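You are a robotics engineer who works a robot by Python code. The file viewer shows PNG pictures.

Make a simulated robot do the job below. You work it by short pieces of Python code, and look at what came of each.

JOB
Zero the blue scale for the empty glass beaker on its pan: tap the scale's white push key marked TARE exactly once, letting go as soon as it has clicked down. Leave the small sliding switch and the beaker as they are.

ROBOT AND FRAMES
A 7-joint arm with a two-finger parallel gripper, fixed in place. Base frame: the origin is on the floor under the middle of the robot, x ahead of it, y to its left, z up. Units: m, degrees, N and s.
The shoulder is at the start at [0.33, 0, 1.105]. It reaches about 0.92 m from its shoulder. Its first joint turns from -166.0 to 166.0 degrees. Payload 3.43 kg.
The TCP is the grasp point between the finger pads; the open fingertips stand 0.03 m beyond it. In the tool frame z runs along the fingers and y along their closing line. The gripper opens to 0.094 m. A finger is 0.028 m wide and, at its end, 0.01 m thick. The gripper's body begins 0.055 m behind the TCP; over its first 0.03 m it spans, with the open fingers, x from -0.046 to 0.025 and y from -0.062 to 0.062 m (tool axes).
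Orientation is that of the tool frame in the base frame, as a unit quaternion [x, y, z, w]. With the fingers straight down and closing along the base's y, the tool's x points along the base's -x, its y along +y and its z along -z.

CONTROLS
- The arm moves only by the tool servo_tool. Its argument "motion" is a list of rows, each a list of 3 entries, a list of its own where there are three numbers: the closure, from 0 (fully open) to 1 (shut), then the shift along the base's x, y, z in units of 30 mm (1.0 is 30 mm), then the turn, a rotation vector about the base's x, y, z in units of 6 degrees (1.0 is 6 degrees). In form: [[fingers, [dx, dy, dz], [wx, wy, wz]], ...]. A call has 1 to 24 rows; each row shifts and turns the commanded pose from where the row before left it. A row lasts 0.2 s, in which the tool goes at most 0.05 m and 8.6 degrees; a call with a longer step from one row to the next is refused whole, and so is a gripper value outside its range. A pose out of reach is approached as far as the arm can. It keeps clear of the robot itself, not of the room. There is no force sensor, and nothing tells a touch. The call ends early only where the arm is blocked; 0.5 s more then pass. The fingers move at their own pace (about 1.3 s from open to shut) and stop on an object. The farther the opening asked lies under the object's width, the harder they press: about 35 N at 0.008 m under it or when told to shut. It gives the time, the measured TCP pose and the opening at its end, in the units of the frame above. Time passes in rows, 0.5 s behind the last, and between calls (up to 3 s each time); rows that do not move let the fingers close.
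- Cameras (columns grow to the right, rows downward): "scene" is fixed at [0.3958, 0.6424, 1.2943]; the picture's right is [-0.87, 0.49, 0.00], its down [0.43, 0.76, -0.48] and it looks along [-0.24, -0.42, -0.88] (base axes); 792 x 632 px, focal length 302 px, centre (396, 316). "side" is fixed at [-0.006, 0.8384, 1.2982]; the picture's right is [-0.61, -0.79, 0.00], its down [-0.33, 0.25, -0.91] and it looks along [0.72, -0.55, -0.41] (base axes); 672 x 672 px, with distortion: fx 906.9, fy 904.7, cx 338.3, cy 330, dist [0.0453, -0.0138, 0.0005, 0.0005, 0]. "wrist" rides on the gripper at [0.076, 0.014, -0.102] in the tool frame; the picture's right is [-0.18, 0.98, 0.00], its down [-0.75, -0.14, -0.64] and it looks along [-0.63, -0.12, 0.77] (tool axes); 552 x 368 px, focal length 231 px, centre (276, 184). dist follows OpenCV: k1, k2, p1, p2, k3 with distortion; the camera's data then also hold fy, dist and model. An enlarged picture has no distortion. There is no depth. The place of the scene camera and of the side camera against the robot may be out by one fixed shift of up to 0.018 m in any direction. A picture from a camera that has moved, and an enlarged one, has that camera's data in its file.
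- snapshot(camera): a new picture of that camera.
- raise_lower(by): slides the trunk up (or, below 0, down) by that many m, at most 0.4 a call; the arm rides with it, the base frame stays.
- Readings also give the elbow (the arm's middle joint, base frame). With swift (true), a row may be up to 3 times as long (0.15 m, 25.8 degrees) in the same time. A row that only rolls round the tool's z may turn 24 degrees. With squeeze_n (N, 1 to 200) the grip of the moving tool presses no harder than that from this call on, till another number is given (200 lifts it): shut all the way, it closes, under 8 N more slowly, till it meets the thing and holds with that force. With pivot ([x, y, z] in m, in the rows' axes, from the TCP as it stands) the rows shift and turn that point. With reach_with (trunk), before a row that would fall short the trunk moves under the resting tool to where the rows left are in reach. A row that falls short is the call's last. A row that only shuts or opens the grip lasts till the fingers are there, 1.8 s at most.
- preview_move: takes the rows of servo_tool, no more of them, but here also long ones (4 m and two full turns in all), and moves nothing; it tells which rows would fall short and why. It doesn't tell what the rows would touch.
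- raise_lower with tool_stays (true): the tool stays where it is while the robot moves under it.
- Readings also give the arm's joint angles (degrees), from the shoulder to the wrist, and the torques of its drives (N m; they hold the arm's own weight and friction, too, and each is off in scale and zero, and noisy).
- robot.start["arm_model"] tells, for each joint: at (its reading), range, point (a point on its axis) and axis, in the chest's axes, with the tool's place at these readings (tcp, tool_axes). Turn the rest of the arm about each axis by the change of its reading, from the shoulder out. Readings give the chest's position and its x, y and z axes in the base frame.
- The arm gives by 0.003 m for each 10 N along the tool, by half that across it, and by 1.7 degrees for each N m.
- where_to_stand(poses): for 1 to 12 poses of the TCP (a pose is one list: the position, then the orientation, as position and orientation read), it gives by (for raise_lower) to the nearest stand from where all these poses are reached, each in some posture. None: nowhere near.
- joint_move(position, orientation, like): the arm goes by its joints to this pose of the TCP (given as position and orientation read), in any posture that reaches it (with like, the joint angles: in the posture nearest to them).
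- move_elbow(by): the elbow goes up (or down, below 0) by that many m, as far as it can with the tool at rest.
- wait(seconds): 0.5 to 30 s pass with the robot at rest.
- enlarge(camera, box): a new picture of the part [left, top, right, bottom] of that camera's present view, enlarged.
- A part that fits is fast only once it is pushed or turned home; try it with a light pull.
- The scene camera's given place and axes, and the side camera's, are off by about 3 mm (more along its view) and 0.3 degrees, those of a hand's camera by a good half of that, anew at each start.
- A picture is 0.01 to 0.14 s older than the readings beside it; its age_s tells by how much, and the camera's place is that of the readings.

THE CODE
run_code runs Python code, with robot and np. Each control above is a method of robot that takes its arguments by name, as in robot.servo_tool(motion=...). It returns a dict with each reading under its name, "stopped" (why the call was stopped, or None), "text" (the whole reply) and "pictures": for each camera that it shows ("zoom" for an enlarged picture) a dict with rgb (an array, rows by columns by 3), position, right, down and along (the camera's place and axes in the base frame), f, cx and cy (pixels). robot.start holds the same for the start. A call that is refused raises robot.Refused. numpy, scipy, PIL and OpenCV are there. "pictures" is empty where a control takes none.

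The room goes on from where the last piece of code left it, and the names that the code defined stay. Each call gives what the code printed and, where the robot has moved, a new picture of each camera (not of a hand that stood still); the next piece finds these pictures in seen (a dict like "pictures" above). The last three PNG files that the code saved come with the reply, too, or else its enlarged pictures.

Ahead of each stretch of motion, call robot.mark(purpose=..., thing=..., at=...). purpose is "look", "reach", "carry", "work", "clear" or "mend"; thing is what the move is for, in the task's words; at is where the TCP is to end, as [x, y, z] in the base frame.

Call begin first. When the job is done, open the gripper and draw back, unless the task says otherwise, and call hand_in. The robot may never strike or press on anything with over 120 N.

Request:
begin()

```text
The code runs in /workdir/runs/start0.
clock: 0.0
position: [0.234, 0.4937, 1.0345]
orientation: [0.0, 1.0, 0.0, -0.001]
width: 0.094
joint angles: [-142.8, 87.1, 64.5, 85.7, -84.8, -115.2, 58.9]
joint torques: [1.07, 20.43, -6.63, 3.31, -1.29, 0.36, 0.08]
elbow: [0.0543, 0.2554, 1.0998]
trunk travel left (down, up): [-0.3, 0.31]
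chest position: [0.3288, 0.0012, 1.1048]
chest axes: [[1.0, 0.0, 0.0], [0.0, 1.0, -0.0002], [0.0, 0.0002, 1.0]]
at 0 s; pictures: scene, wrist, side
```

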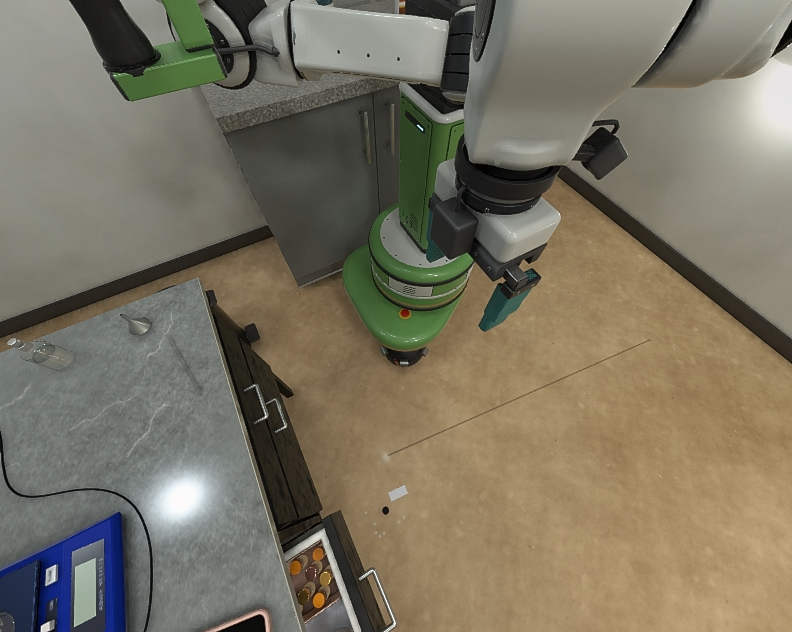

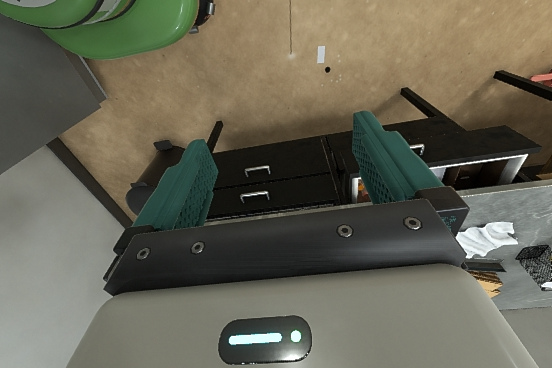

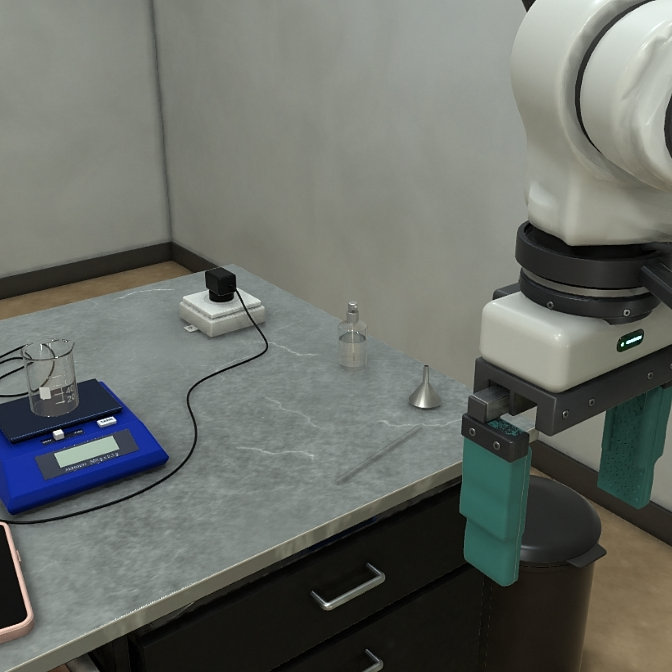

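```python
from PIL import Image
a=robot.enlarge(camera="side", box=[0,330,180,520]); za=a['pictures']['zoom']
b=robot.enlarge(camera="scene", box=[0,500,132,632]); zb=b['pictures']['zoom']
for z in (za,zb): print({k:v for k,v in z.items() if k!='rgb'}, z['rgb'].shape)
print(robot.start.keys())
for k,v in robot.start['pictures'].items(): print(k,{a:b for a,b in v.items() if a!='rgb'})
print(robot.start['arm_model'])
```

```text
{'position': array([-0.006 ,  0.8384,  1.2982]), 'right': array([-0.607 , -0.7947,  0.    ]), 'down': array([-0.3294,  0.2516, -0.9101]), 'along': array([ 0.7233, -0.5524, -0.4145]), 'f': 3209.8, 'cx': 1210.7, 'cy': 0.2, 'age_s': 0.025} (672, 672, 3)
{'position': array([0.3958, 0.6424, 1.2943]), 'right': array([-0.8727,  0.4882,  0.    ]), 'down': array([ 0.4276,  0.7645, -0.4824]), 'along': array([-0.2355, -0.421 , -0.876 ]), 'f': 1447.4, 'cx': 1896.0, 'cy': -881.0, 'age_s': 0.016} (632, 792, 3)
dict_keys(['stopped', 'text', 'clock', 'position', 'orientation', 'width', 'joint angles', 'joint torques', 'elbow', 'trunk travel left (down, up)', 'chest position', 'chest axes', 'pictures', 'arm_model'])
scene {'position': array([0.3958, 0.6424, 1.2943]), 'right': array([-0.8727,  0.4882,  0.    ]), 'down': array([ 0.4276,  0.7645, -0.4824]), 'along': array([-0.2355, -0.421 , -0.876 ]), 'f': 302.3, 'cx': 396.0, 'cy': 316.0, 'age_s': 0.016}
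wrist {'position': array([0.1561, 0.5084, 1.1375]), 'right': array([ 1.837e-01,  9.830e-01, -2.000e-04]), 'down': array([ 0.7534, -0.1407,  0.6423]), 'along': array([ 0.6313, -0.1181, -0.7664]), 'f': 230.6, 'cx': 276.0, 'cy': 184.0, 'age_s': 0.038}
side {'position': array([-0.006 ,  0.8384,  1.2982]), 'right': array([-0.607 , -0.7947,  0.    ]), 'down': array([-0.3294,  0.2516, -0.9101]), 'along': array([ 0.7233, -0.5524, -0.4145]), 'f': 906.9, 'cx': 338.3, 'cy': 330.0, 'fy': 904.7, 'dist': array([ 0.0453, -0.0138,  0.0005,  0.0005,  0.    ]), 'model': 'radial', 'age_s': 0.025}
{'at': [-142.77, 87.1, 64.52, 85.69, -84.77, -115.17, 58.88], 'range': [[-164.0, 164.0], [-66.0, 124.0], [-147.0, 147.0], [2.0, 147.0], [-164.0, 164.0], [-115.0, 115.0], [-172.0, 172.0]], 'point': [[0.0, -0.0002, 0.1002], [0.0, -0.0002, 0.0002], [-0.0885, 0.0671, -0.0054], [-0.2752, 0.2514, -0.0024], [-0.2572, 0.3536, 0.0392], [-0.0973, 0.4937, 0.1343], [-0.0973, 0.4936, 0.0643]], 'axis': [[0.0, 0.0002, -1.0], [0.605, 0.7962, 0.0001], [-0.7952, 0.6042, -0.0504], [0.2966, 0.3151, -0.9015], [0.4675, 0.7753, 0.4247], [0.8563, -0.5164, 0.0001], [-0.0002, -0.0005, -1.0]], 'slides': [False, False, False, False, False, False, False], 'tcp': [-0.0973, 0.4936, -0.0707], 'tool_axes': [[-1.0, -0.0005, 0.0002], [-0.0005, 1.0, -0.0005], [-0.0002, -0.0005, -1.0]]}
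at 0 s; pictures: 002_zoom.png, 003_zoom.png
```

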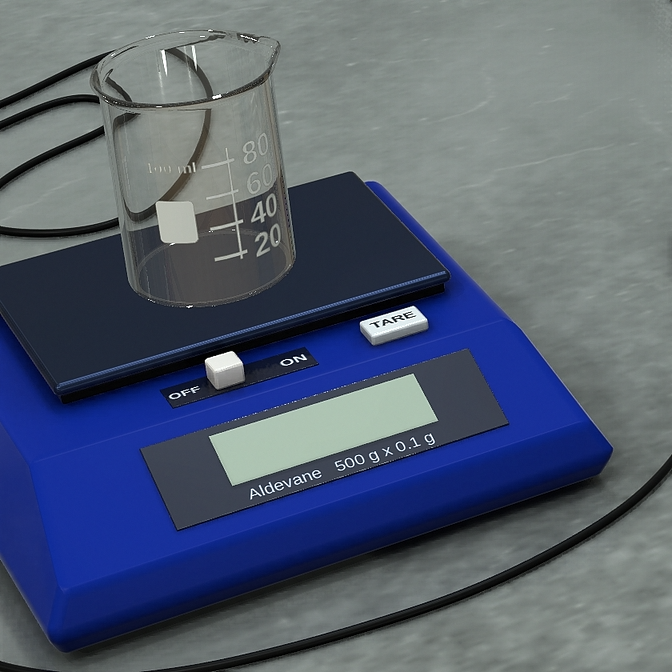

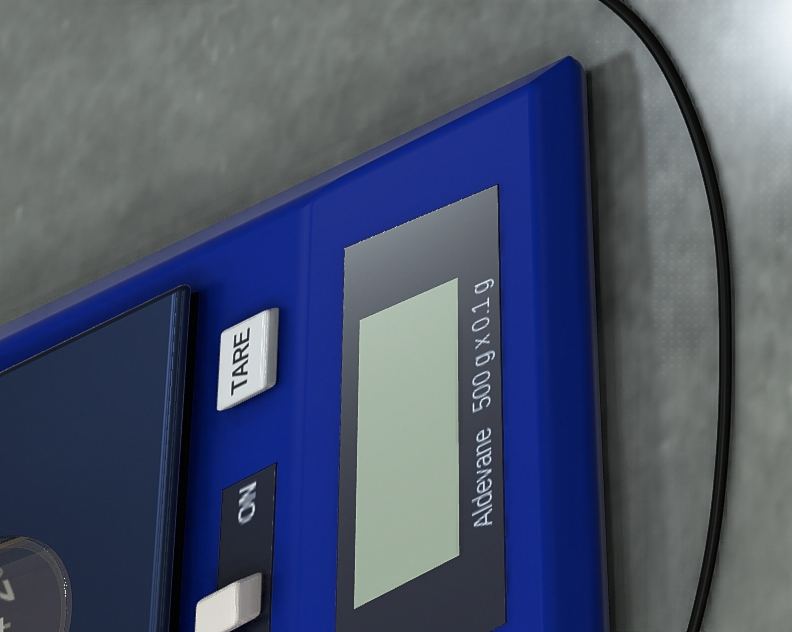

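```python
a2=robot.enlarge(camera="side", box=[40,370,152,482]); za2=a2['pictures']['zoom']
b2=robot.enlarge(camera="scene", box=[0,526,132,632]); zb2=b2['pictures']['zoom']
for z in (za2,zb2): print({k:v for k,v in z.items() if k!='rgb'}, z['rgb'].shape)
def crop(z,box,s,name):
    im=Image.fromarray(z['rgb']).crop(box); im=im.resize((im.width*s,im.height*s),Image.BICUBIC); im.save(name)
Image.fromarray(za2['rgb']).save('a2.png');Image.fromarray(zb2['rgb']).save('b2.png')
```

```text
{'position': array([-0.006 ,  0.8384,  1.2982]), 'right': array([-0.607 , -0.7947,  0.    ]), 'down': array([-0.3294,  0.2516, -0.9101]), 'along': array([ 0.7233, -0.5524, -0.4145]), 'f': 5442.5, 'cx': 1784.6, 'cy': -239.5, 'age_s': 0.025} (672, 672, 3)
{'position': array([0.3958, 0.6424, 1.2943]), 'right': array([-0.8727,  0.4882,  0.    ]), 'down': array([ 0.4276,  0.7645, -0.4824]), 'along': array([-0.2355, -0.421 , -0.876 ]), 'f': 1802.4, 'cx': 2361.1, 'cy': -1252.1, 'age_s': 0.016} (632, 792, 3)
at 0 s; pictures: a2.png, b2.png
```

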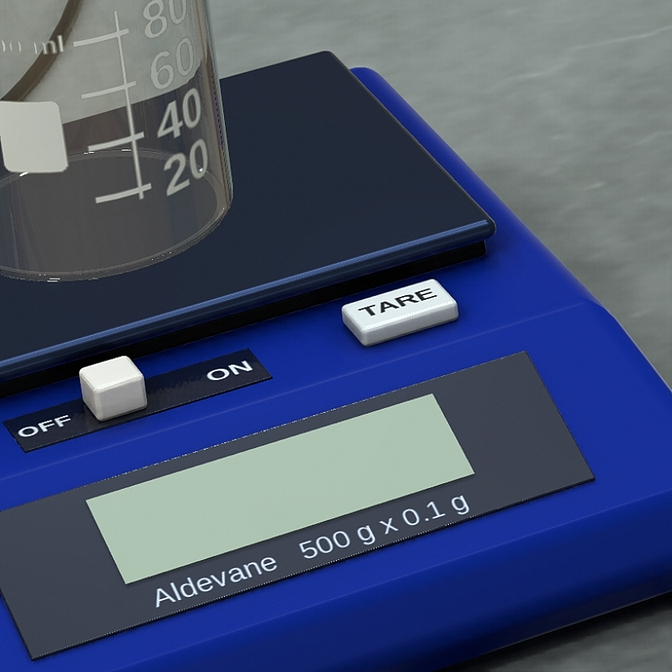

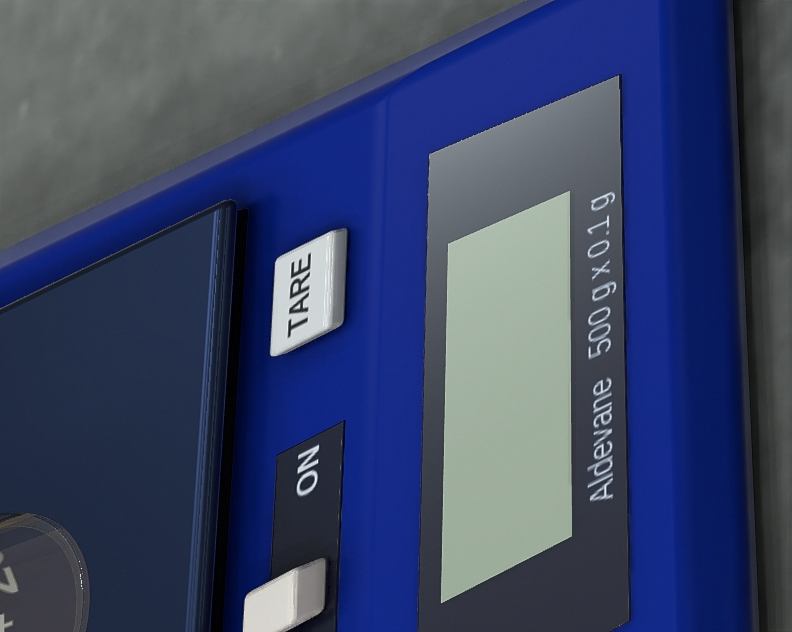

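```python
np.set_printoptions(precision=4,suppress=True)
def ray(c,u,v):
    d=np.array(c['along'])+np.array(c['right'])*(u-c['cx'])/c['f']+np.array(c['down'])*(v-c['cy'])/c['f']
    return np.array(c['position']),d/np.linalg.norm(d)
def tri(*rs):
    A=np.zeros((3,3));b=np.zeros(3)
    for p,d in rs:
        M=np.eye(3)-np.outer(d,d);A+=M;b+=M@p
    x=np.linalg.solve(A,b)
    return x,[round(float(np.linalg.norm(np.cross(x-p,d))),4) for p,d in rs]
def proj(c,x):
    d=np.array(x)-c['position'];z=d@c['along']
    return np.array([c['cx']+c['f']*(d@c['right'])/z,c['cy']+c['f']*(d@c['down'])/z])
pts={'lcd TL':((86,499),(441,603)),'lcd TR':((433,393),(448,243)),'lcd BR':((474,473),(570,190)),'lcd BL':((126,584),(572,536)),
'panel TR':((526,351),(429,154)),'panel BR':((595,479),(620,75)),
'sw TR':((254,349),(277,456)),'sw BR':((271,377),(345,421)),
'tare c':((398,301),(299,295)),'key TL':((342,306),(271,356)),'key TR':((440,278),(275,259)),'key BR':((458,301),(331,230)),'key BL':((360,330),(327,329)),
'pan FR':((494,224),(225,201)),'slider top':((112,372),(268,604))}
P={}
for k,(p,q) in pts.items():
    x,e=tri(ray(za2,*p),ray(zb2,*q));P[k]=x;print(k,x,e)
c=robot.enlarge(camera="scene", box=[420,170,570,340]); zc=c['pictures']['zoom']
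d=robot.enlarge(camera="side", box=[440,360,672,600]); zd=d['pictures']['zoom']
```

```text
lcd TL [0.8093 0.5854 0.7933] [0.0008, 0.0008]
lcd TR [0.8066 0.5221 0.7925] [0.0004, 0.0004]
lcd BR [0.7884 0.5234 0.7853] [0.0003, 0.0003]
lcd BL [0.7914 0.5864 0.7857] [0.0008, 0.0008]
panel TR [0.8094 0.5027 0.7929] [0.0004, 0.0004]
panel BR [0.7801 0.5046 0.7811] [0.0004, 0.0004]
sw TR [0.8359 0.5438 0.7957] [0.0012, 0.0012]
sw BR [0.8235 0.5451 0.7962] [0.0006, 0.0006]
tare c [0.8286 0.5181 0.7999] [0.0005, 0.0005]
key TL [0.8345 0.5263 0.799 ] [0.0005, 0.0005]
key TR [0.8337 0.5081 0.7989] [0.0009, 0.0009]
key BR [0.8232 0.5089 0.7991] [0.0004, 0.0004]
key BL [0.8242 0.5273 0.7992] [0.0003, 0.0003]
pan FR [0.841  0.493  0.8017] [0.0002, 0.0002]
slider top [0.8322 0.5701 0.8022] [0.0005, 0.0005]
at 0 s; pictures: 006_zoom.png, 007_zoom.png
```

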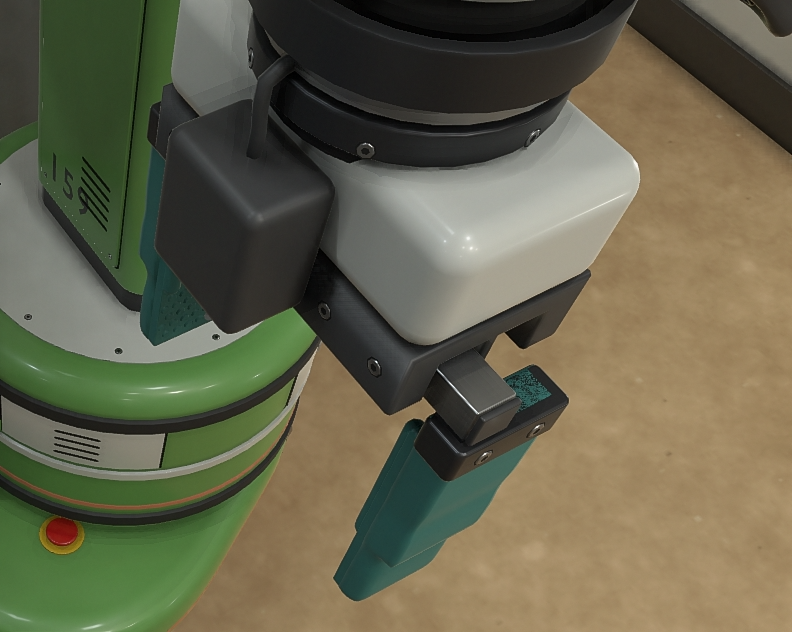

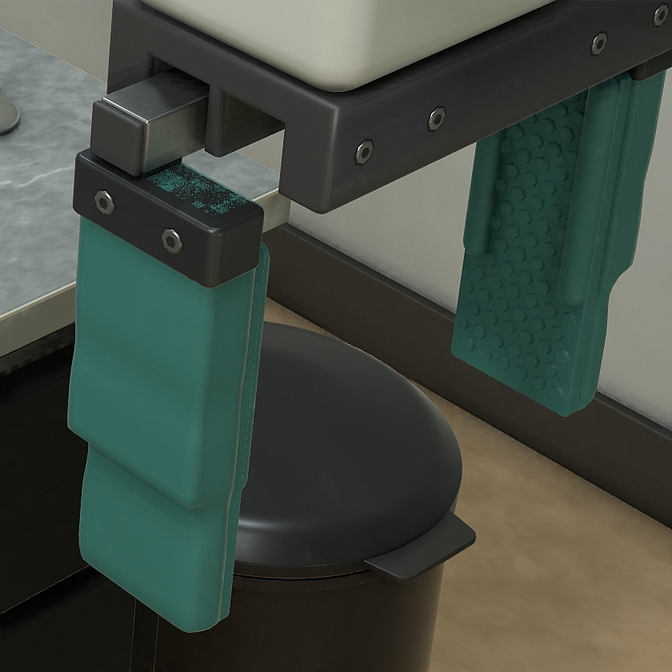

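```python
import cv2
from scipy.spatial.transform import Rotation as R
s=robot.start
T=np.array(s['position']);Rm=R.from_quat(s['orientation']).as_matrix()
def draw(c,ptsl,name,col=(255,0,0)):
    im=np.ascontiguousarray(c['rgb'].copy())
    for x in ptsl:
        u=proj(c,x); 
        if np.all(np.abs(u)<5000): cv2.circle(im,(int(round(u[0])),int(round(u[1]))),3,col,-1)
    Image.fromarray(im).save(name)
tips=[T+Rm@np.array([sx*0.014,sy*yy,0.03]) for sx in(-1,1) for sy in(-1,1) for yy in(0.047,0.057)]
for t in tips: print(t,proj(zc,t),proj(zd,t))
draw(zc,tips,'c.png');draw(zd,tips,'d.png')
for nm,p,q in [('screwA',(485,457),(104,202)),('screwB',(536,430),(172,241))]:
    x,e=tri(ray(zc,*p),ray(zd,*q));print(nm,x,x-T,e)
```

```text
[0.2479 0.4467 1.0045] [129.4469 321.6404] [495.0779 331.3381]
[0.2479 0.4367 1.0045] [113.6893 301.2275] [525.4009 314.8474]
[0.2479 0.5407 1.0045] [297.1301 538.8621] [175.1914 505.3034]
[0.2479 0.5507 1.0045] [317.3549 565.062 ] [136.9506 526.1   ]
[0.2199 0.4467 1.0045] [200.4108 289.761 ] [612.3006 394.6623]
[0.2199 0.4367 1.0045] [184.1409 270.0495] [642.5591 376.8223]
[0.2199 0.5407 1.0045] [373.1546 499.0456] [291.5266 583.7863]
[0.2199 0.5507 1.0045] [393.9416 524.2298] [252.987  606.5088]
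screwA [0.2406 0.5728 1.0848] [0.0066 0.0791 0.0503] [0.0005, 0.0005]
screwB [0.2257 0.5726 1.0846] [-0.0083  0.0789  0.0501] [0.0005, 0.0005]
at 0 s; pictures: c.png, d.png
```

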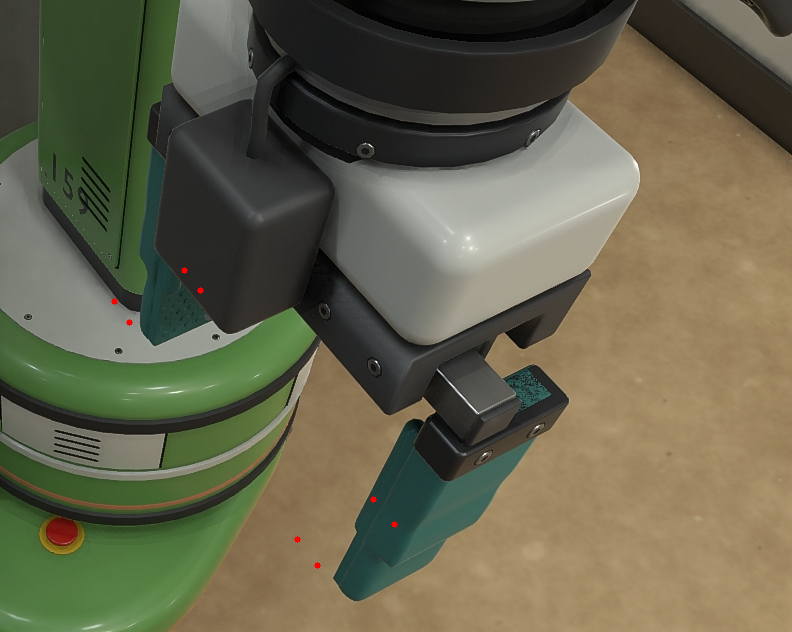

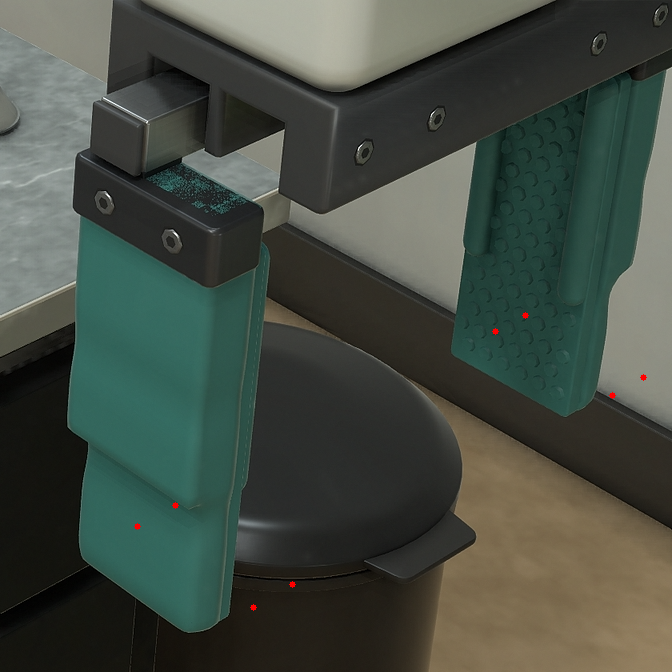

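```python
from scipy.optimize import least_squares
def tp(dx,dy): return T+np.array([dx,dy,-0.03])
obs=[(zd,tp(.014,-.047),(452,354)),(zd,tp(-.014,-.047),(566,418)),(zd,tp(.014,.057),(78,558)),(zd,tp(-.014,.057),(191,637)),(zd,tp(-.014,.047),(229,615)),
(zc,tp(.014,.047),(333,579)),(zc,tp(.014,.057),(352,605)),(zc,tp(.014,-.047),(153,346)),(zc,tp(.014,-.057),(139,329))]
r=least_squares(lambda s:np.concatenate([proj(c,x+s)-u for c,x,u in obs]),np.zeros(3))
S=r.x;print('shift',S,r.fun.round(1))
for k in P: print(k,P[k]-S)
# pan corners on plane, from side zoom
def onz(c,u,v,z):
    p,d=ray(c,u,v);return p+d*(z-p[2])/d[2]
for nm,u in [('pan FR',(449,271)),('pan BR',(353,171)),('pan FL',(55,388)),('beaker base front',(205,307)),('base L',(127,275)),('base R',(297,262))]:
    print(nm,onz(za,*u,0.803)-S)
# beaker: fit circle base and rim
def circ(c,cen,rad,z): return np.array([proj(c,[cen[0]+rad*np.cos(t),cen[1]+rad*np.sin(t),z]) for t in np.linspace(0,2*np.pi,1440)])
base=[(205,307),(160,303),(130,285),(250,299),(285,280),(296,262)]
rim=[(91,78),(110,102),(170,108),(230,97),(268,76),(200,30),(140,40),(105,57)]
def res(p):
    b=circ(za,p[:2],p[2],0.803);t=circ(za,p[:2],p[3],p[4])
    return [np.min(np.linalg.norm(b-u,axis=1)) for u in base]+[np.min(np.linalg.norm(t-u,axis=1)) for u in rim]
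r=least_squares(res,[0.885,0.55,0.025,0.026,0.873],diff_step=1e-4);print(r.x,np.round(r.fun,1))
print('beaker centre corrected',r.x[:2]-S[:2],'rim z',r.x[4]-S[2])
```

```text
shift [-0.0004  0.0156  0.0013] [-3.5 -0.9  0.   0.7 -0.9 -3.4  1.8  1.4  3.9 -0.2 -2.  -1.5  0.2 -0.1
  3.1  5.5  0.7  1.3]
lcd TL [0.8097 0.5698 0.792 ]
lcd TR [0.8071 0.5064 0.7912]
lcd BR [0.7888 0.5077 0.784 ]
lcd BL [0.7918 0.5708 0.7844]
panel TR [0.8098 0.4871 0.7916]
panel BR [0.7805 0.489  0.7798]
sw TR [0.8363 0.5281 0.7944]
sw BR [0.8239 0.5294 0.7949]
tare c [0.829  0.5024 0.7986]
key TL [0.8349 0.5107 0.7977]
key TR [0.8341 0.4925 0.7976]
key BR [0.8236 0.4932 0.7978]
key BL [0.8246 0.5116 0.7979]
pan FR [0.8414 0.4773 0.8004]
slider top [0.8326 0.5544 0.8009]
pan FR [0.8407 0.4774 0.8017]
pan BR [0.9229 0.4733 0.8017]
pan FL [0.8461 0.6001 0.8017]
beaker base front [0.8653 0.5469 0.8017]
base L [0.8995 0.5587 0.8017]
base R [0.8751 0.5131 0.8017]
[0.8872 0.5508 0.0254 0.0277 0.8726] [0.3 1.4 0.8 1.1 0.8 0.8 1.1 0.9 0.  0.3 0.4 0.1 0.8 0.5]
beaker centre corrected [0.8876 0.5352] rim z 0.8713094990894532
at 0 s; pictures: none, as the robot has not moved
```

```python
hover=np.array([0.820,0.502,0.850])
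p0=T.copy();p1=p0+np.array([0.25,0.004,-0.03]);p2=hover+np.array([-0.02,0,0.10]);p3=hover
tt=np.linspace(0,1,2001)[:,None]
B=(1-tt)**3*p0+3*(1-tt)**2*tt*p1+3*(1-tt)*tt**2*p2+tt**3*p3
L=np.r_[0,np.cumsum(np.linalg.norm(np.diff(B,axis=0),axis=1))]
w=np.array([.25,.55,.85]+[1]*10+[.9,.75,.55,.38,.22,.1]);sv=np.r_[0,np.cumsum(w)]/w.sum()*L[-1]
W=np.stack([np.interp(sv,L,B[:,i]) for i in range(3)],1)
D=np.diff(W,axis=0);print(np.linalg.norm(D,axis=1));print(W)
rows=[[float(min(1,(i+1)/8)),(d/0.03).tolist(),[0,0,0]] for i,d in enumerate(D)]
print(robot.preview_move(motion=rows+[[1,[0,0,-1.0],[0,0,0]]])['text'])
```

```text
[0.0109 0.0239 0.037  0.0435 0.0435 0.0435 0.0435 0.0435 0.0435 0.0435
 0.0435 0.0435 0.0435 0.0391 0.0326 0.0239 0.0165 0.0096 0.0043]
[[0.234  0.4937 1.0345]
 [0.2448 0.4939 1.0332]
 [0.2685 0.4942 1.0302]
 [0.3052 0.4948 1.0255]
 [0.3482 0.4955 1.0195]
 [0.3912 0.4961 1.0131]
 [0.4341 0.4968 1.0061]
 [0.4769 0.4974 0.9985]
 [0.5196 0.498  0.9902]
 [0.5621 0.4986 0.981 ]
 [0.6044 0.4992 0.9708]
 [0.6463 0.4998 0.9592]
 [0.6876 0.5004 0.9459]
 [0.7281 0.5009 0.93  ]
 [0.763  0.5014 0.9124]
 [0.7899 0.5017 0.894 ]
 [0.8068 0.5019 0.8771]
 [0.8156 0.502  0.8632]
 [0.819  0.502  0.8542]
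 [0.82   0.502  0.85  ]]
would fall short: row 11 (row 11: the arm would meet the robot's body; short by 0.027 m and 0.0 degrees; another posture of the arm reaches the last pose; with reach_with the robot looks for a place from which the rows are in reach)
at 0 s; pictures: scene, wrist, side
```

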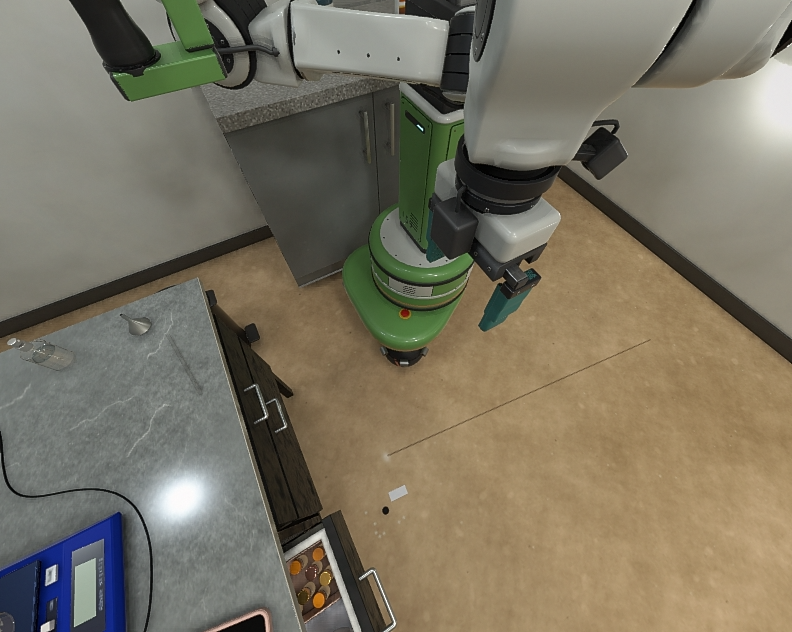

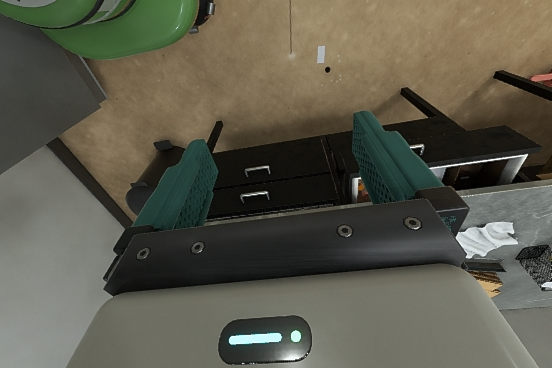

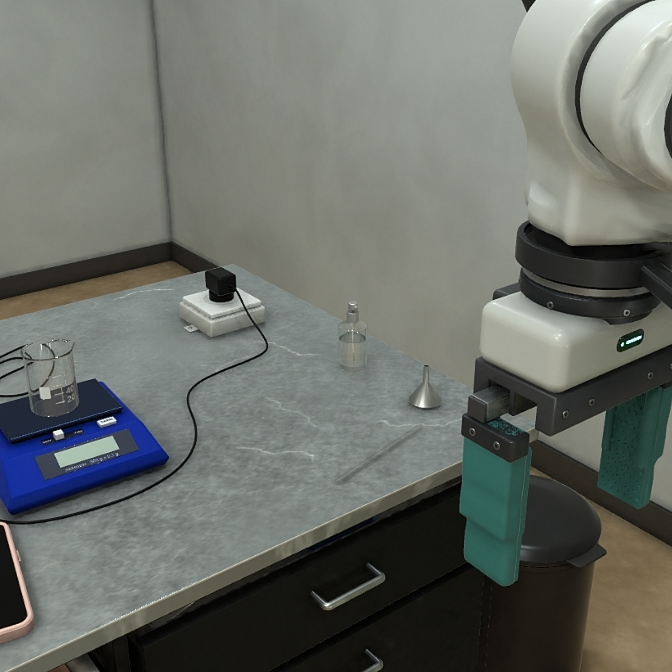

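```python
def mkpath(p0,p1,p2,p3,w,rot=np.zeros(3),c0=0,nclose=8):
    B=(1-tt)**3*p0+3*(1-tt)**2*tt*p1+3*(1-tt)*tt**2*p2+tt**3*p3
    L=np.r_[0,np.cumsum(np.linalg.norm(np.diff(B,axis=0),axis=1))]
    w=np.array(w);sv=np.r_[0,np.cumsum(w)]/w.sum()*L[-1]
    W=np.stack([np.interp(sv,L,B[:,i]) for i in range(3)],1);D=np.diff(W,axis=0)
    return [[float(min(1,c0+(i+1)/nclose)),(d/0.03).tolist(),(np.array(rot)*w[i]/w.sum()/6).tolist()] for i,d in enumerate(D)]
w=[.25,.55,.85]+[1]*11+[.9,.75,.55,.38,.22,.1]
dn=[[1,[0,0,-1.0],[0,0,0]]]
for nm,a1,a2,rot in [('low',[.25,0,-.12],[-.08,0,.05],[0,0,0]),('high',[.3,0,.0],[0,0,.16],[0,0,0]),('out',[.25,.1,-.05],[-.04,.04,.08],[0,0,0]),('in',[.25,-.08,-.03],[-.04,-.03,.08],[0,0,0]),
   ('tilt',[.25,0,-.03],[-.02,0,.1],[0,-10,0]),('yaw',[.25,0,-.03],[-.02,0,.1],[0,0,30]),('yaw-',[.25,0,-.03],[-.02,0,.1],[0,0,-30])]:
    rr=mkpath(T,T+a1,hover+a2,hover,w,rot)
    print(nm,robot.preview_move(motion=rr+dn)['text'])
print(robot.where_to_stand(poses=[list(hover)+[0,1,0,0],[0.82,0.502,0.82,0,1,0,0]])['text'])
```

```text
low would fall short: row 18 (row 18: the arm would meet the robot's body; short by 0.008 m and 0.0 degrees; another posture of the arm reaches the last pose; with reach_with the robot looks for a place from which the rows are in reach)
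high would fall short: row 11, 12, 13, 14, 15, 16, 17, 18 (row 11: the arm would meet the robot's body; short by 0.026 m and 0.0 degrees; another posture of the arm reaches the last pose; with reach_with the robot looks for a place from which the rows are in reach)
out would fall short: row 12 (row 12: the arm would meet the robot's body; short by 0.04 m and 0.0 degrees; another posture of the arm reaches the last pose; with reach_with the robot looks for a place from which the rows are in reach)
in would fall short: row 12 (row 12: the arm would meet the robot's body; short by 0.021 m and 0.0 degrees; another posture of the arm reaches the last pose; with reach_with the robot looks for a place from which the rows are in reach)
tilt every row is in reach
yaw would fall short: row 12 (row 12: the arm would meet the robot's body; short by 0.04 m and 2.0 degrees; another posture of the arm reaches the last pose; with reach_with the robot looks for a place from which the rows are in reach)
yaw- would fall short: row 12 (row 12: the arm would meet the robot's body; short by 0.04 m and 2.0 degrees; another posture of the arm reaches the last pose; with reach_with the robot looks for a place from which the rows are in reach)
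by: None
at 0 s; pictures: scene, wrist, side
```

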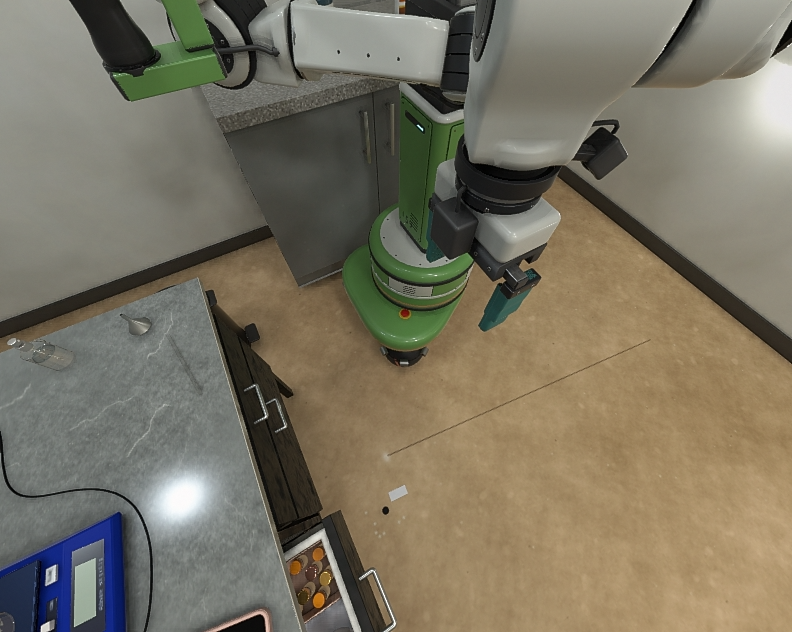

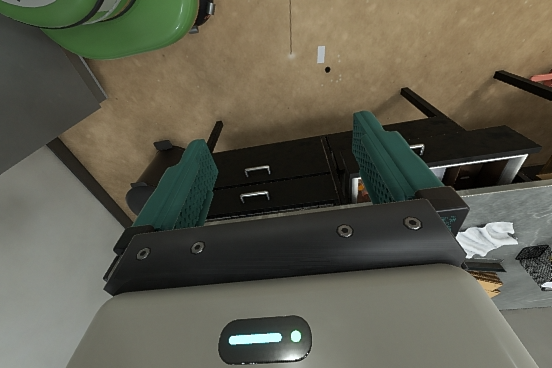

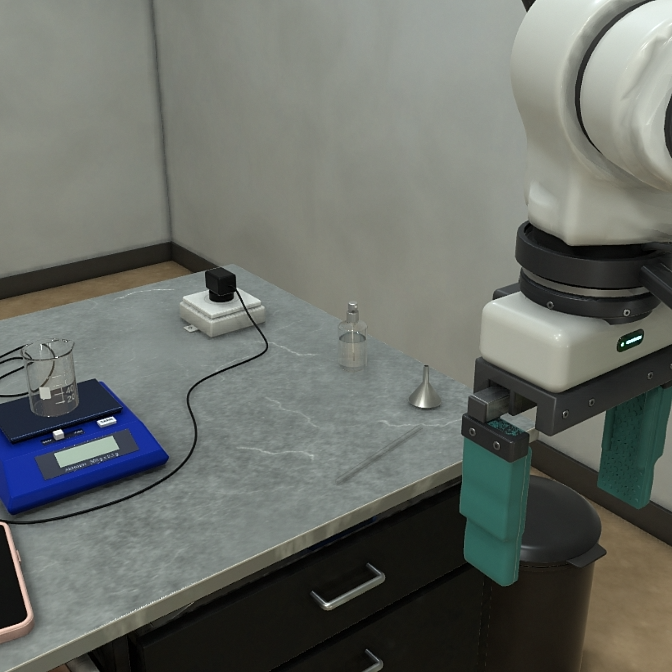

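```python
hover=np.array([0.820,0.5013,0.848])
for t in (10,14,18,22):
    rr=mkpath(T,T+[.25,0,-.03],hover+[-.02,0,.1],hover,w,[t,0,0])
    print(t,robot.preview_move(motion=rr+dn)['text'])
# own model: elbow bend at the press
am=s['arm_model'];C=np.array(s['chest position'])
def fk(q):
    Rr=np.eye(3);tr=np.zeros(3);pts_=[]
    for i in range(7):
        p=np.array(am['point'][i]);a=np.array(am['axis'][i]);a/=np.linalg.norm(a)
        pts_.append(Rr@p+tr+C)
        Ri=R.from_rotvec(a*np.radians(q[i]-am['at'][i])).as_matrix()
        tr=tr+Rr@(p-Ri@p);Rr=Rr@Ri
    return Rr@np.array(am['tcp'])+tr+C,Rr@np.array(am['tool_axes']).T,pts_
for t in (0,10,14,18,22):
    q=np.array(am['at'])
    for f in np.linspace(0.05,1,20):
        tg=T+(hover-[0,0,.022]-T)*f;Rt=R.from_rotvec([np.radians(t*f),0,0]).as_matrix()@Rm;q0=q.copy()
        lo,hi=np.array(am['range']).T
        r=least_squares(lambda q:np.r_[(fk(q)[0]-tg)*100,R.from_matrix(fk(q)[1]@Rt.T).as_rotvec()*20,(q-q0)*0.001],np.clip(q,lo+.01,hi-.01),bounds=(lo,hi));q=r.x
    print(t,q.round(0),(fk(q)[0]-tg).round(4),fk(q)[2][3])
```

```text
10 every row is in reach
14 would fall short: row 13 (row 13: the arm would meet the robot's body; short by 0.04 m and 1.0 degrees; another posture of the arm reaches the last pose; with reach_with the robot looks for a place from which the rows are in reach)
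18 would fall short: row 13 (row 13: the arm would meet the robot's body; short by 0.04 m and 1.0 degrees; another posture of the arm reaches the last pose; with reach_with the robot looks for a place from which the rows are in reach)
22 every row is in reach
0 [-52.  80.  19.   9. -19. -89.  49.] [-0.0001 -0.0001  0.    ] [0.5662 0.287  1.0751]
10 [-63.  80.  74.  31. -63. -84.  32.] [-0. -0.  0.] [0.5286 0.3112 1.0512]
14 [-65.  79.  75.  37. -59. -84.  28.] [-0. -0.  0.] [0.5188 0.3166 1.0471]
18 [-66.  79.  76.  42. -56. -84.  25.] [-0. -0.  0.] [0.5114 0.3203 1.0436]
22 [-67.  79.  77.  46. -52. -84.  21.] [-0. -0.  0.] [0.5056 0.323  1.0406]
at 0 s; pictures: scene, wrist, side
```

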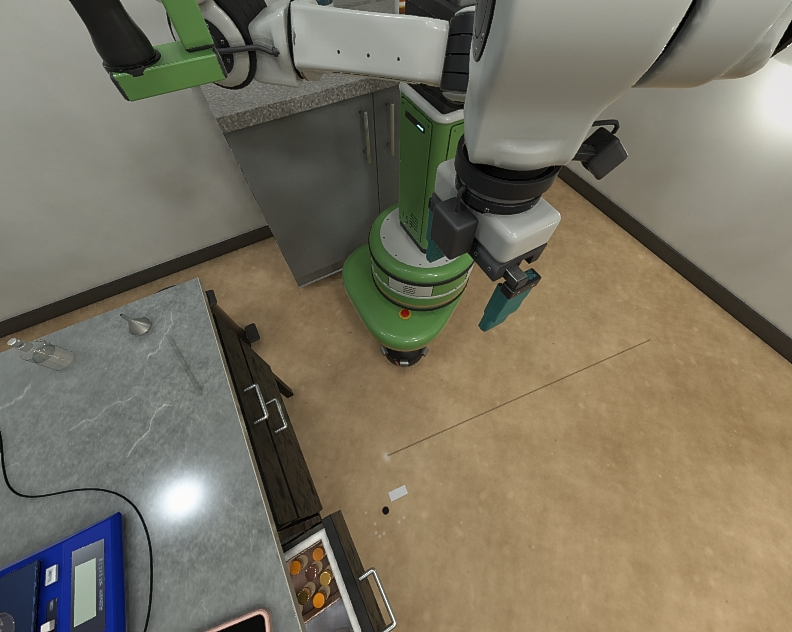

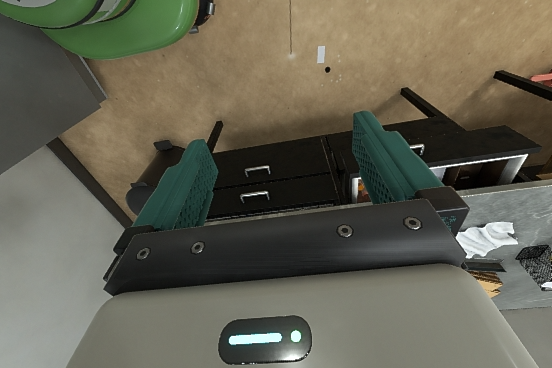

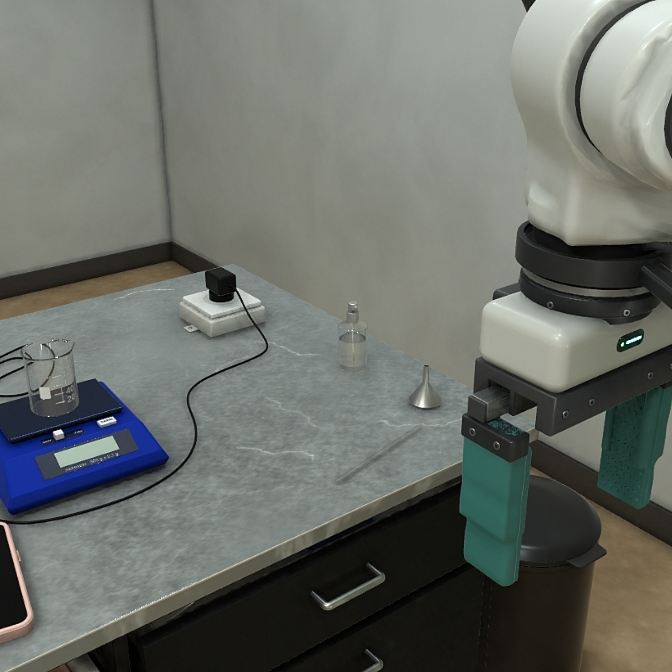

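```python
for a1,a2 in [([.25,0,-.12],[-.05,0,.06]),([.25,0,-.09],[-.04,0,.07]),([.25,0,-.15],[-.06,0,.05])]:
  for t in (10,12,14,16,18):
    rr=mkpath(T,T+a1,hover+a2,hover,w,[t,0,0])
    print(a1,t,robot.preview_move(motion=rr+dn)['text'][:110])
```

```text
[0.25, 0, -0.12] 10 every row is in reach
[0.25, 0, -0.12] 12 every row is in reach
[0.25, 0, -0.12] 14 every row is in reach
[0.25, 0, -0.12] 16 every row is in reach
[0.25, 0, -0.12] 18 every row is in reach
[0.25, 0, -0.09] 10 every row is in reach
[0.25, 0, -0.09] 12 every row is in reach
[0.25, 0, -0.09] 14 every row is in reach
[0.25, 0, -0.09] 16 every row is in reach
[0.25, 0, -0.09] 18 every row is in reach
[0.25, 0, -0.15] 10 every row is in reach
[0.25, 0, -0.15] 12 every row is in reach
[0.25, 0, -0.15] 14 every row is in reach
[0.25, 0, -0.15] 16 every row is in reach
[0.25, 0, -0.15] 18 every row is in reach
at 0 s; pictures: scene, wrist, side
```

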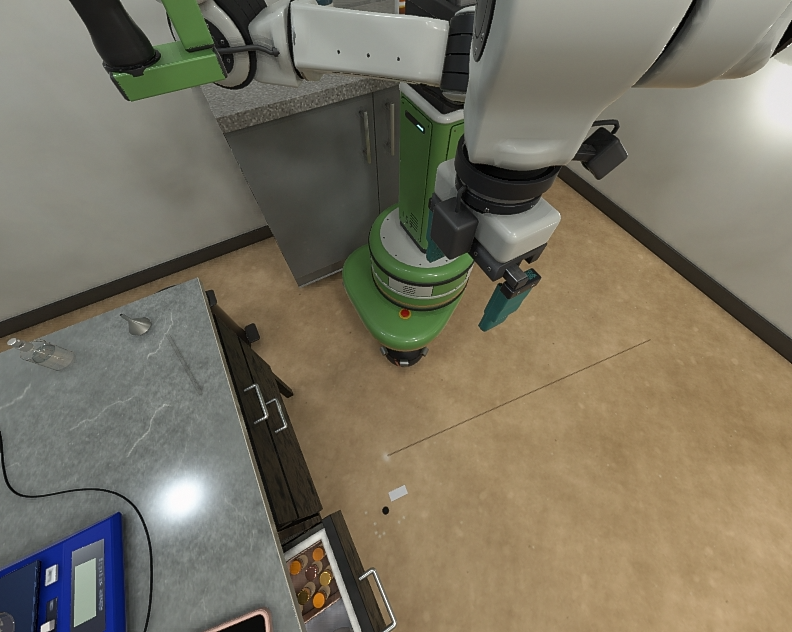

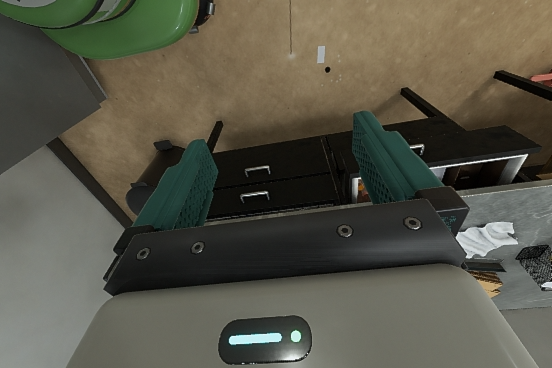

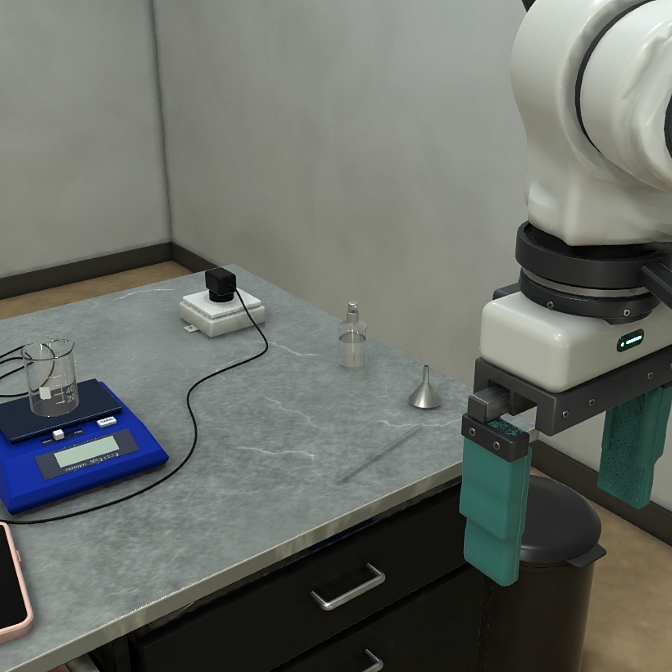

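```python
hover=np.array([0.819,0.503,0.848])
rr=mkpath(T,T+[.25,0,-.12],hover+[-.05,0,.06],hover,w,[14,0,0])
pv=robot.preview_move(motion=rr+dn)['text'];print(pv)
assert 'every row' in pv
robot.mark(purpose="reach",thing="the scale's white TARE key",at=hover.tolist())
m=robot.servo_tool(motion=rr);print(m['text'])
```

```text
every row is in reach
clock: 4.7
position: [0.8156, 0.5018, 0.8457]
orientation: [0.0, 0.993, 0.12, -0.001]
width: 0.0
joint angles: [-65.7, 80.0, 72.1, 39.3, -57.6, -86.7, 28.5]
joint torques: [0.55, 25.71, -4.13, 5.33, -1.08, 0.5, 0.03]
elbow: [0.516, 0.3173, 1.0529]
joints allow a turn about the tool's z of: [110.0, -210.0]
trunk travel left (down, up): [-0.3, 0.31]
chest position: [0.3302, 0.001, 1.1073]
chest axes: [[1.0, 0.0, -0.0002], [0.0, 1.0, -0.0002], [0.0002, 0.0002, 1.0]]
at 5 s; pictures: scene, wrist, side
```

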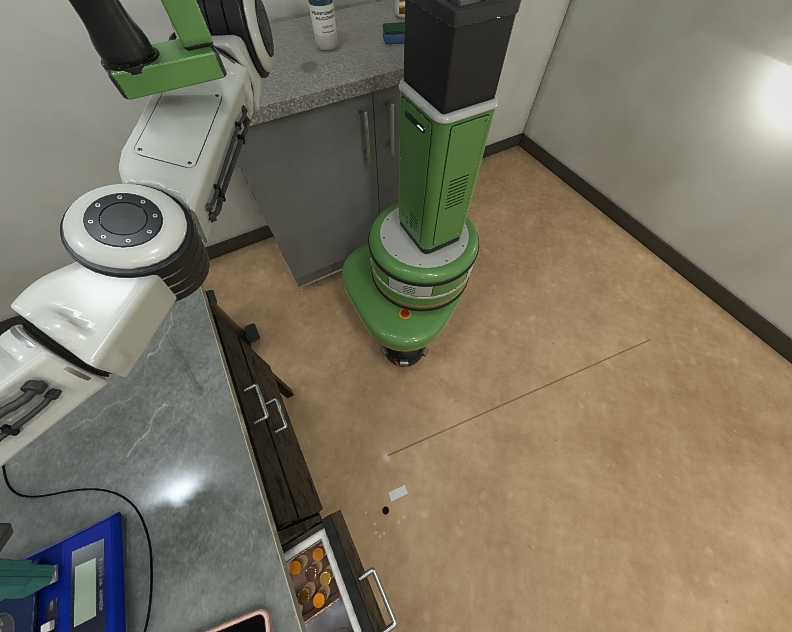

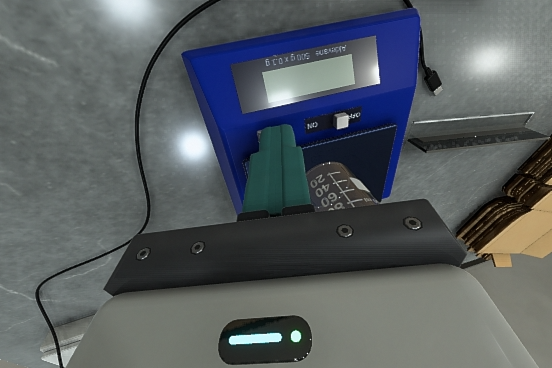

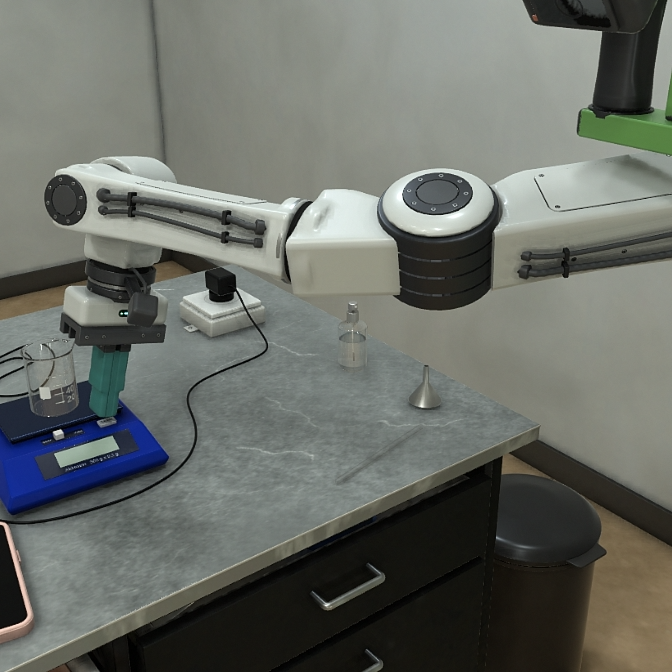

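```python
a3=robot.enlarge(camera="side", box=[40,370,152,482]); za3=a3['pictures']['zoom']
b3=robot.enlarge(camera="scene", box=[0,526,132,632]); zb3=b3['pictures']['zoom']
w3=robot.enlarge(camera="wrist", box=[220,30,400,170]); zw3=w3['pictures']['zoom']
print(a3['text']);print(a3.keys())
for z in (za3,zb3,zw3,seen['wrist'],m['pictures'].get('wrist',{})): print({k:v for k,v in z.items() if k!='rgb'})
```

```text
6.00 times; it has an f, cx and cy of its own
dict_keys(['stopped', 'text', '6.00 times; it has an f, cx and cy of its own', 'pictures'])
{'position': array([-0.006 ,  0.8384,  1.2982]), 'right': array([-0.607 , -0.7947,  0.    ]), 'down': array([-0.3294,  0.2516, -0.9101]), 'along': array([ 0.7233, -0.5524, -0.4145]), 'f': 5442.5, 'cx': 1784.6, 'cy': -239.5, 'age_s': 0.018}
{'position': array([0.3958, 0.6424, 1.2943]), 'right': array([-0.8727,  0.4882,  0.    ]), 'down': array([ 0.4276,  0.7645, -0.4824]), 'along': array([-0.2355, -0.421 , -0.876 ]), 'f': 1802.4, 'cx': 2361.1, 'cy': -1252.1, 'age_s': 0.042}
{'position': array([0.7402, 0.4916, 0.9487]), 'right': array([0.1824, 0.9549, 0.2344]), 'down': array([ 0.7545, -0.2888,  0.5894]), 'along': array([ 0.6305,  0.0695, -0.7731]), 'f': 606.0, 'cx': 186.6, 'cy': 404.8, 'age_s': 0.031}
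{'position': array([0.7402, 0.4916, 0.9487]), 'right': array([0.1824, 0.9549, 0.2344]), 'down': array([ 0.7545, -0.2888,  0.5894]), 'along': array([ 0.6305,  0.0695, -0.7731]), 'f': 230.6, 'cx': 276.0, 'cy': 184.0, 'age_s': 0.031}
{}
at 5 s; pictures: 043_zoom.png, 044_zoom.png, 045_zoom.png
```

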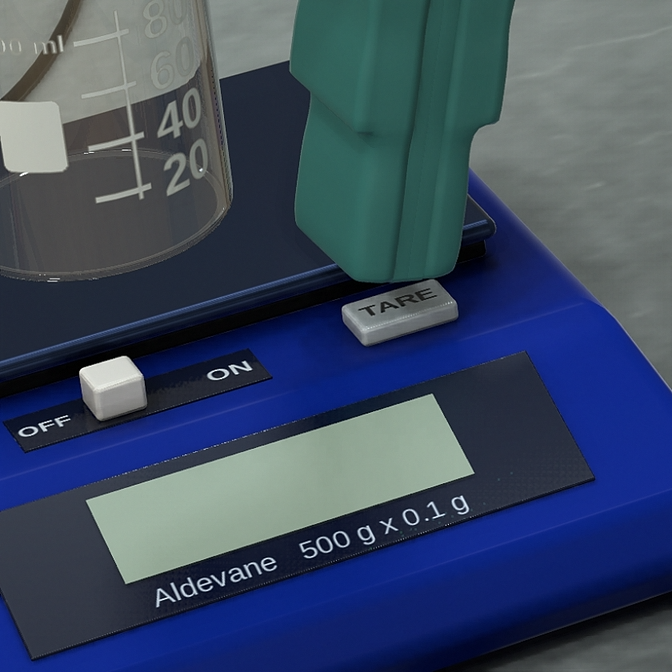

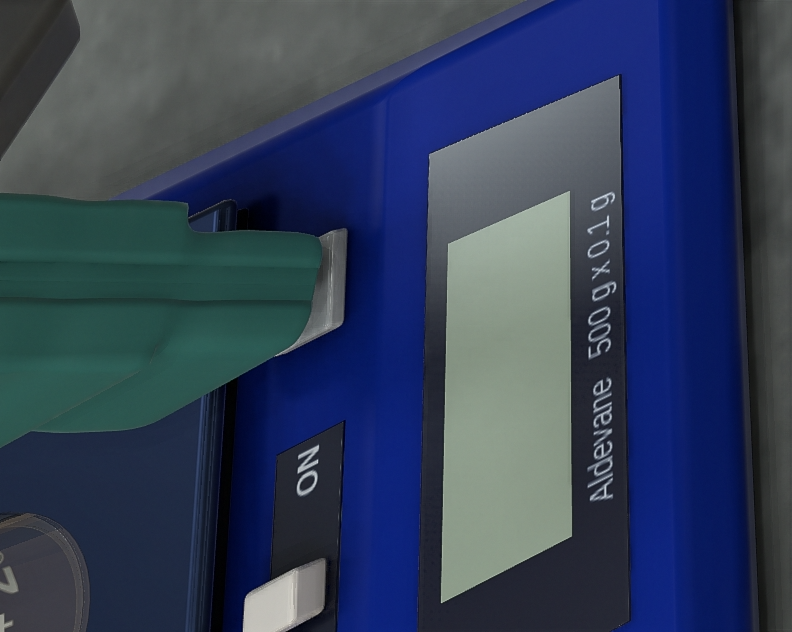

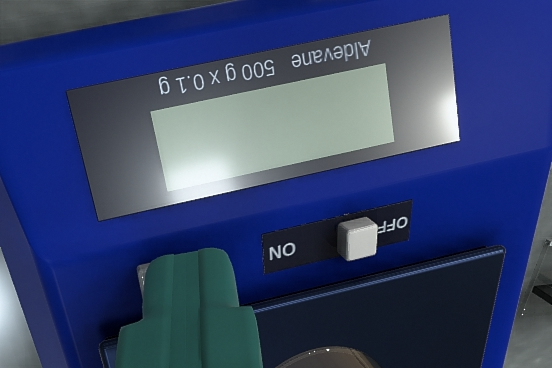

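```python
def axes(c): return np.stack([c['right'],c['down'],c['along']],1)
w0=s['pictures']['wrist']
Rrel=axes(zw3)@np.linalg.inv(axes(w0));U,_,Vt=np.linalg.svd(Rrel);Rrel=U@Vt
Rn=Rrel@Rm;Tn=zw3['position']-Rrel@(w0['position']-T)
print('TCP now',Tn,R.from_matrix(Rrel).as_rotvec(degrees=True))
seam,e=tri(ray(za3,393,280),ray(zb3,313,300));print('seam cam',seam,e,'corr',seam-S,'model',Tn+Rn@[0.014,0,0.03])
print('seam in wrist model',proj(zw3,Tn+Rn@[0.014,0,0.03]))
wp={'lcd TL':(394,141),'lcd TR':(168,191),'lcd BR':(151,111),'lcd BL':(386,64),'panel TR':(99,220),'panel BR':(67,91),'sw TR':(264,274),'sw BR':(262,234),'slider top':(357,243)}
r=least_squares(lambda sh:np.concatenate([proj(zw3,P[k]-sh)-u for k,u in wp.items()]),S);S2=r.x
print('shift by wrist',S2,r.fun.round(1))
# fingertip-box fit in the fixed views
def boxpts(sh): return [Tn+sh+Rn@np.array([sx*0.014,yy,zz]) for sx in(-1,1) for yy in(-0.01,0,0.01) for zz in (0.03,0.02)]
def drawbig(c,ptsl,box,k,name):
    im=np.ascontiguousarray(np.array(Image.fromarray(c['rgb']).crop(box).resize(((box[2]-box[0])*k,(box[3]-box[1])*k),Image.BICUBIC)))
    im=np.clip(im.astype(float)*1.4,0,255).astype(np.uint8)
    for x in ptsl:
        u=(proj(c,x)-box[:2])*k
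        cv2.circle(im,(int(round(u[0])),int(round(u[1]))),3,(255,0,0),-1)
    Image.fromarray(im).save(name)
drawbig(za3,boxpts(S),(270,130,520,370),3,'s.png');drawbig(zb3,boxpts(S),(130,180,380,420),3,'t.png');drawbig(zw3,boxpts(0*S),(90,200,290,368),4,'u.png')
```

```text
TCP now [0.818  0.5021 0.8451] [13.8198  0.0671  0.0878]
seam cam [0.8152 0.5236 0.8123] [0.0004, 0.0004] corr [0.8156 0.5079 0.811 ] model [0.8039 0.5092 0.816 ]
seam in wrist model [175.2854 256.4384]
shift by wrist [0.0094 0.0081 0.0006] [ 0.1 -0.8 -0.2  0.6  1.  -0.5 -0.5 -2.3  0.5  1.8  1.5 -0.6 -2.2 -0.5
  0.1 -0.8 -0.7  3.1]
at 5 s; pictures: s.png, t.png, u.png
```

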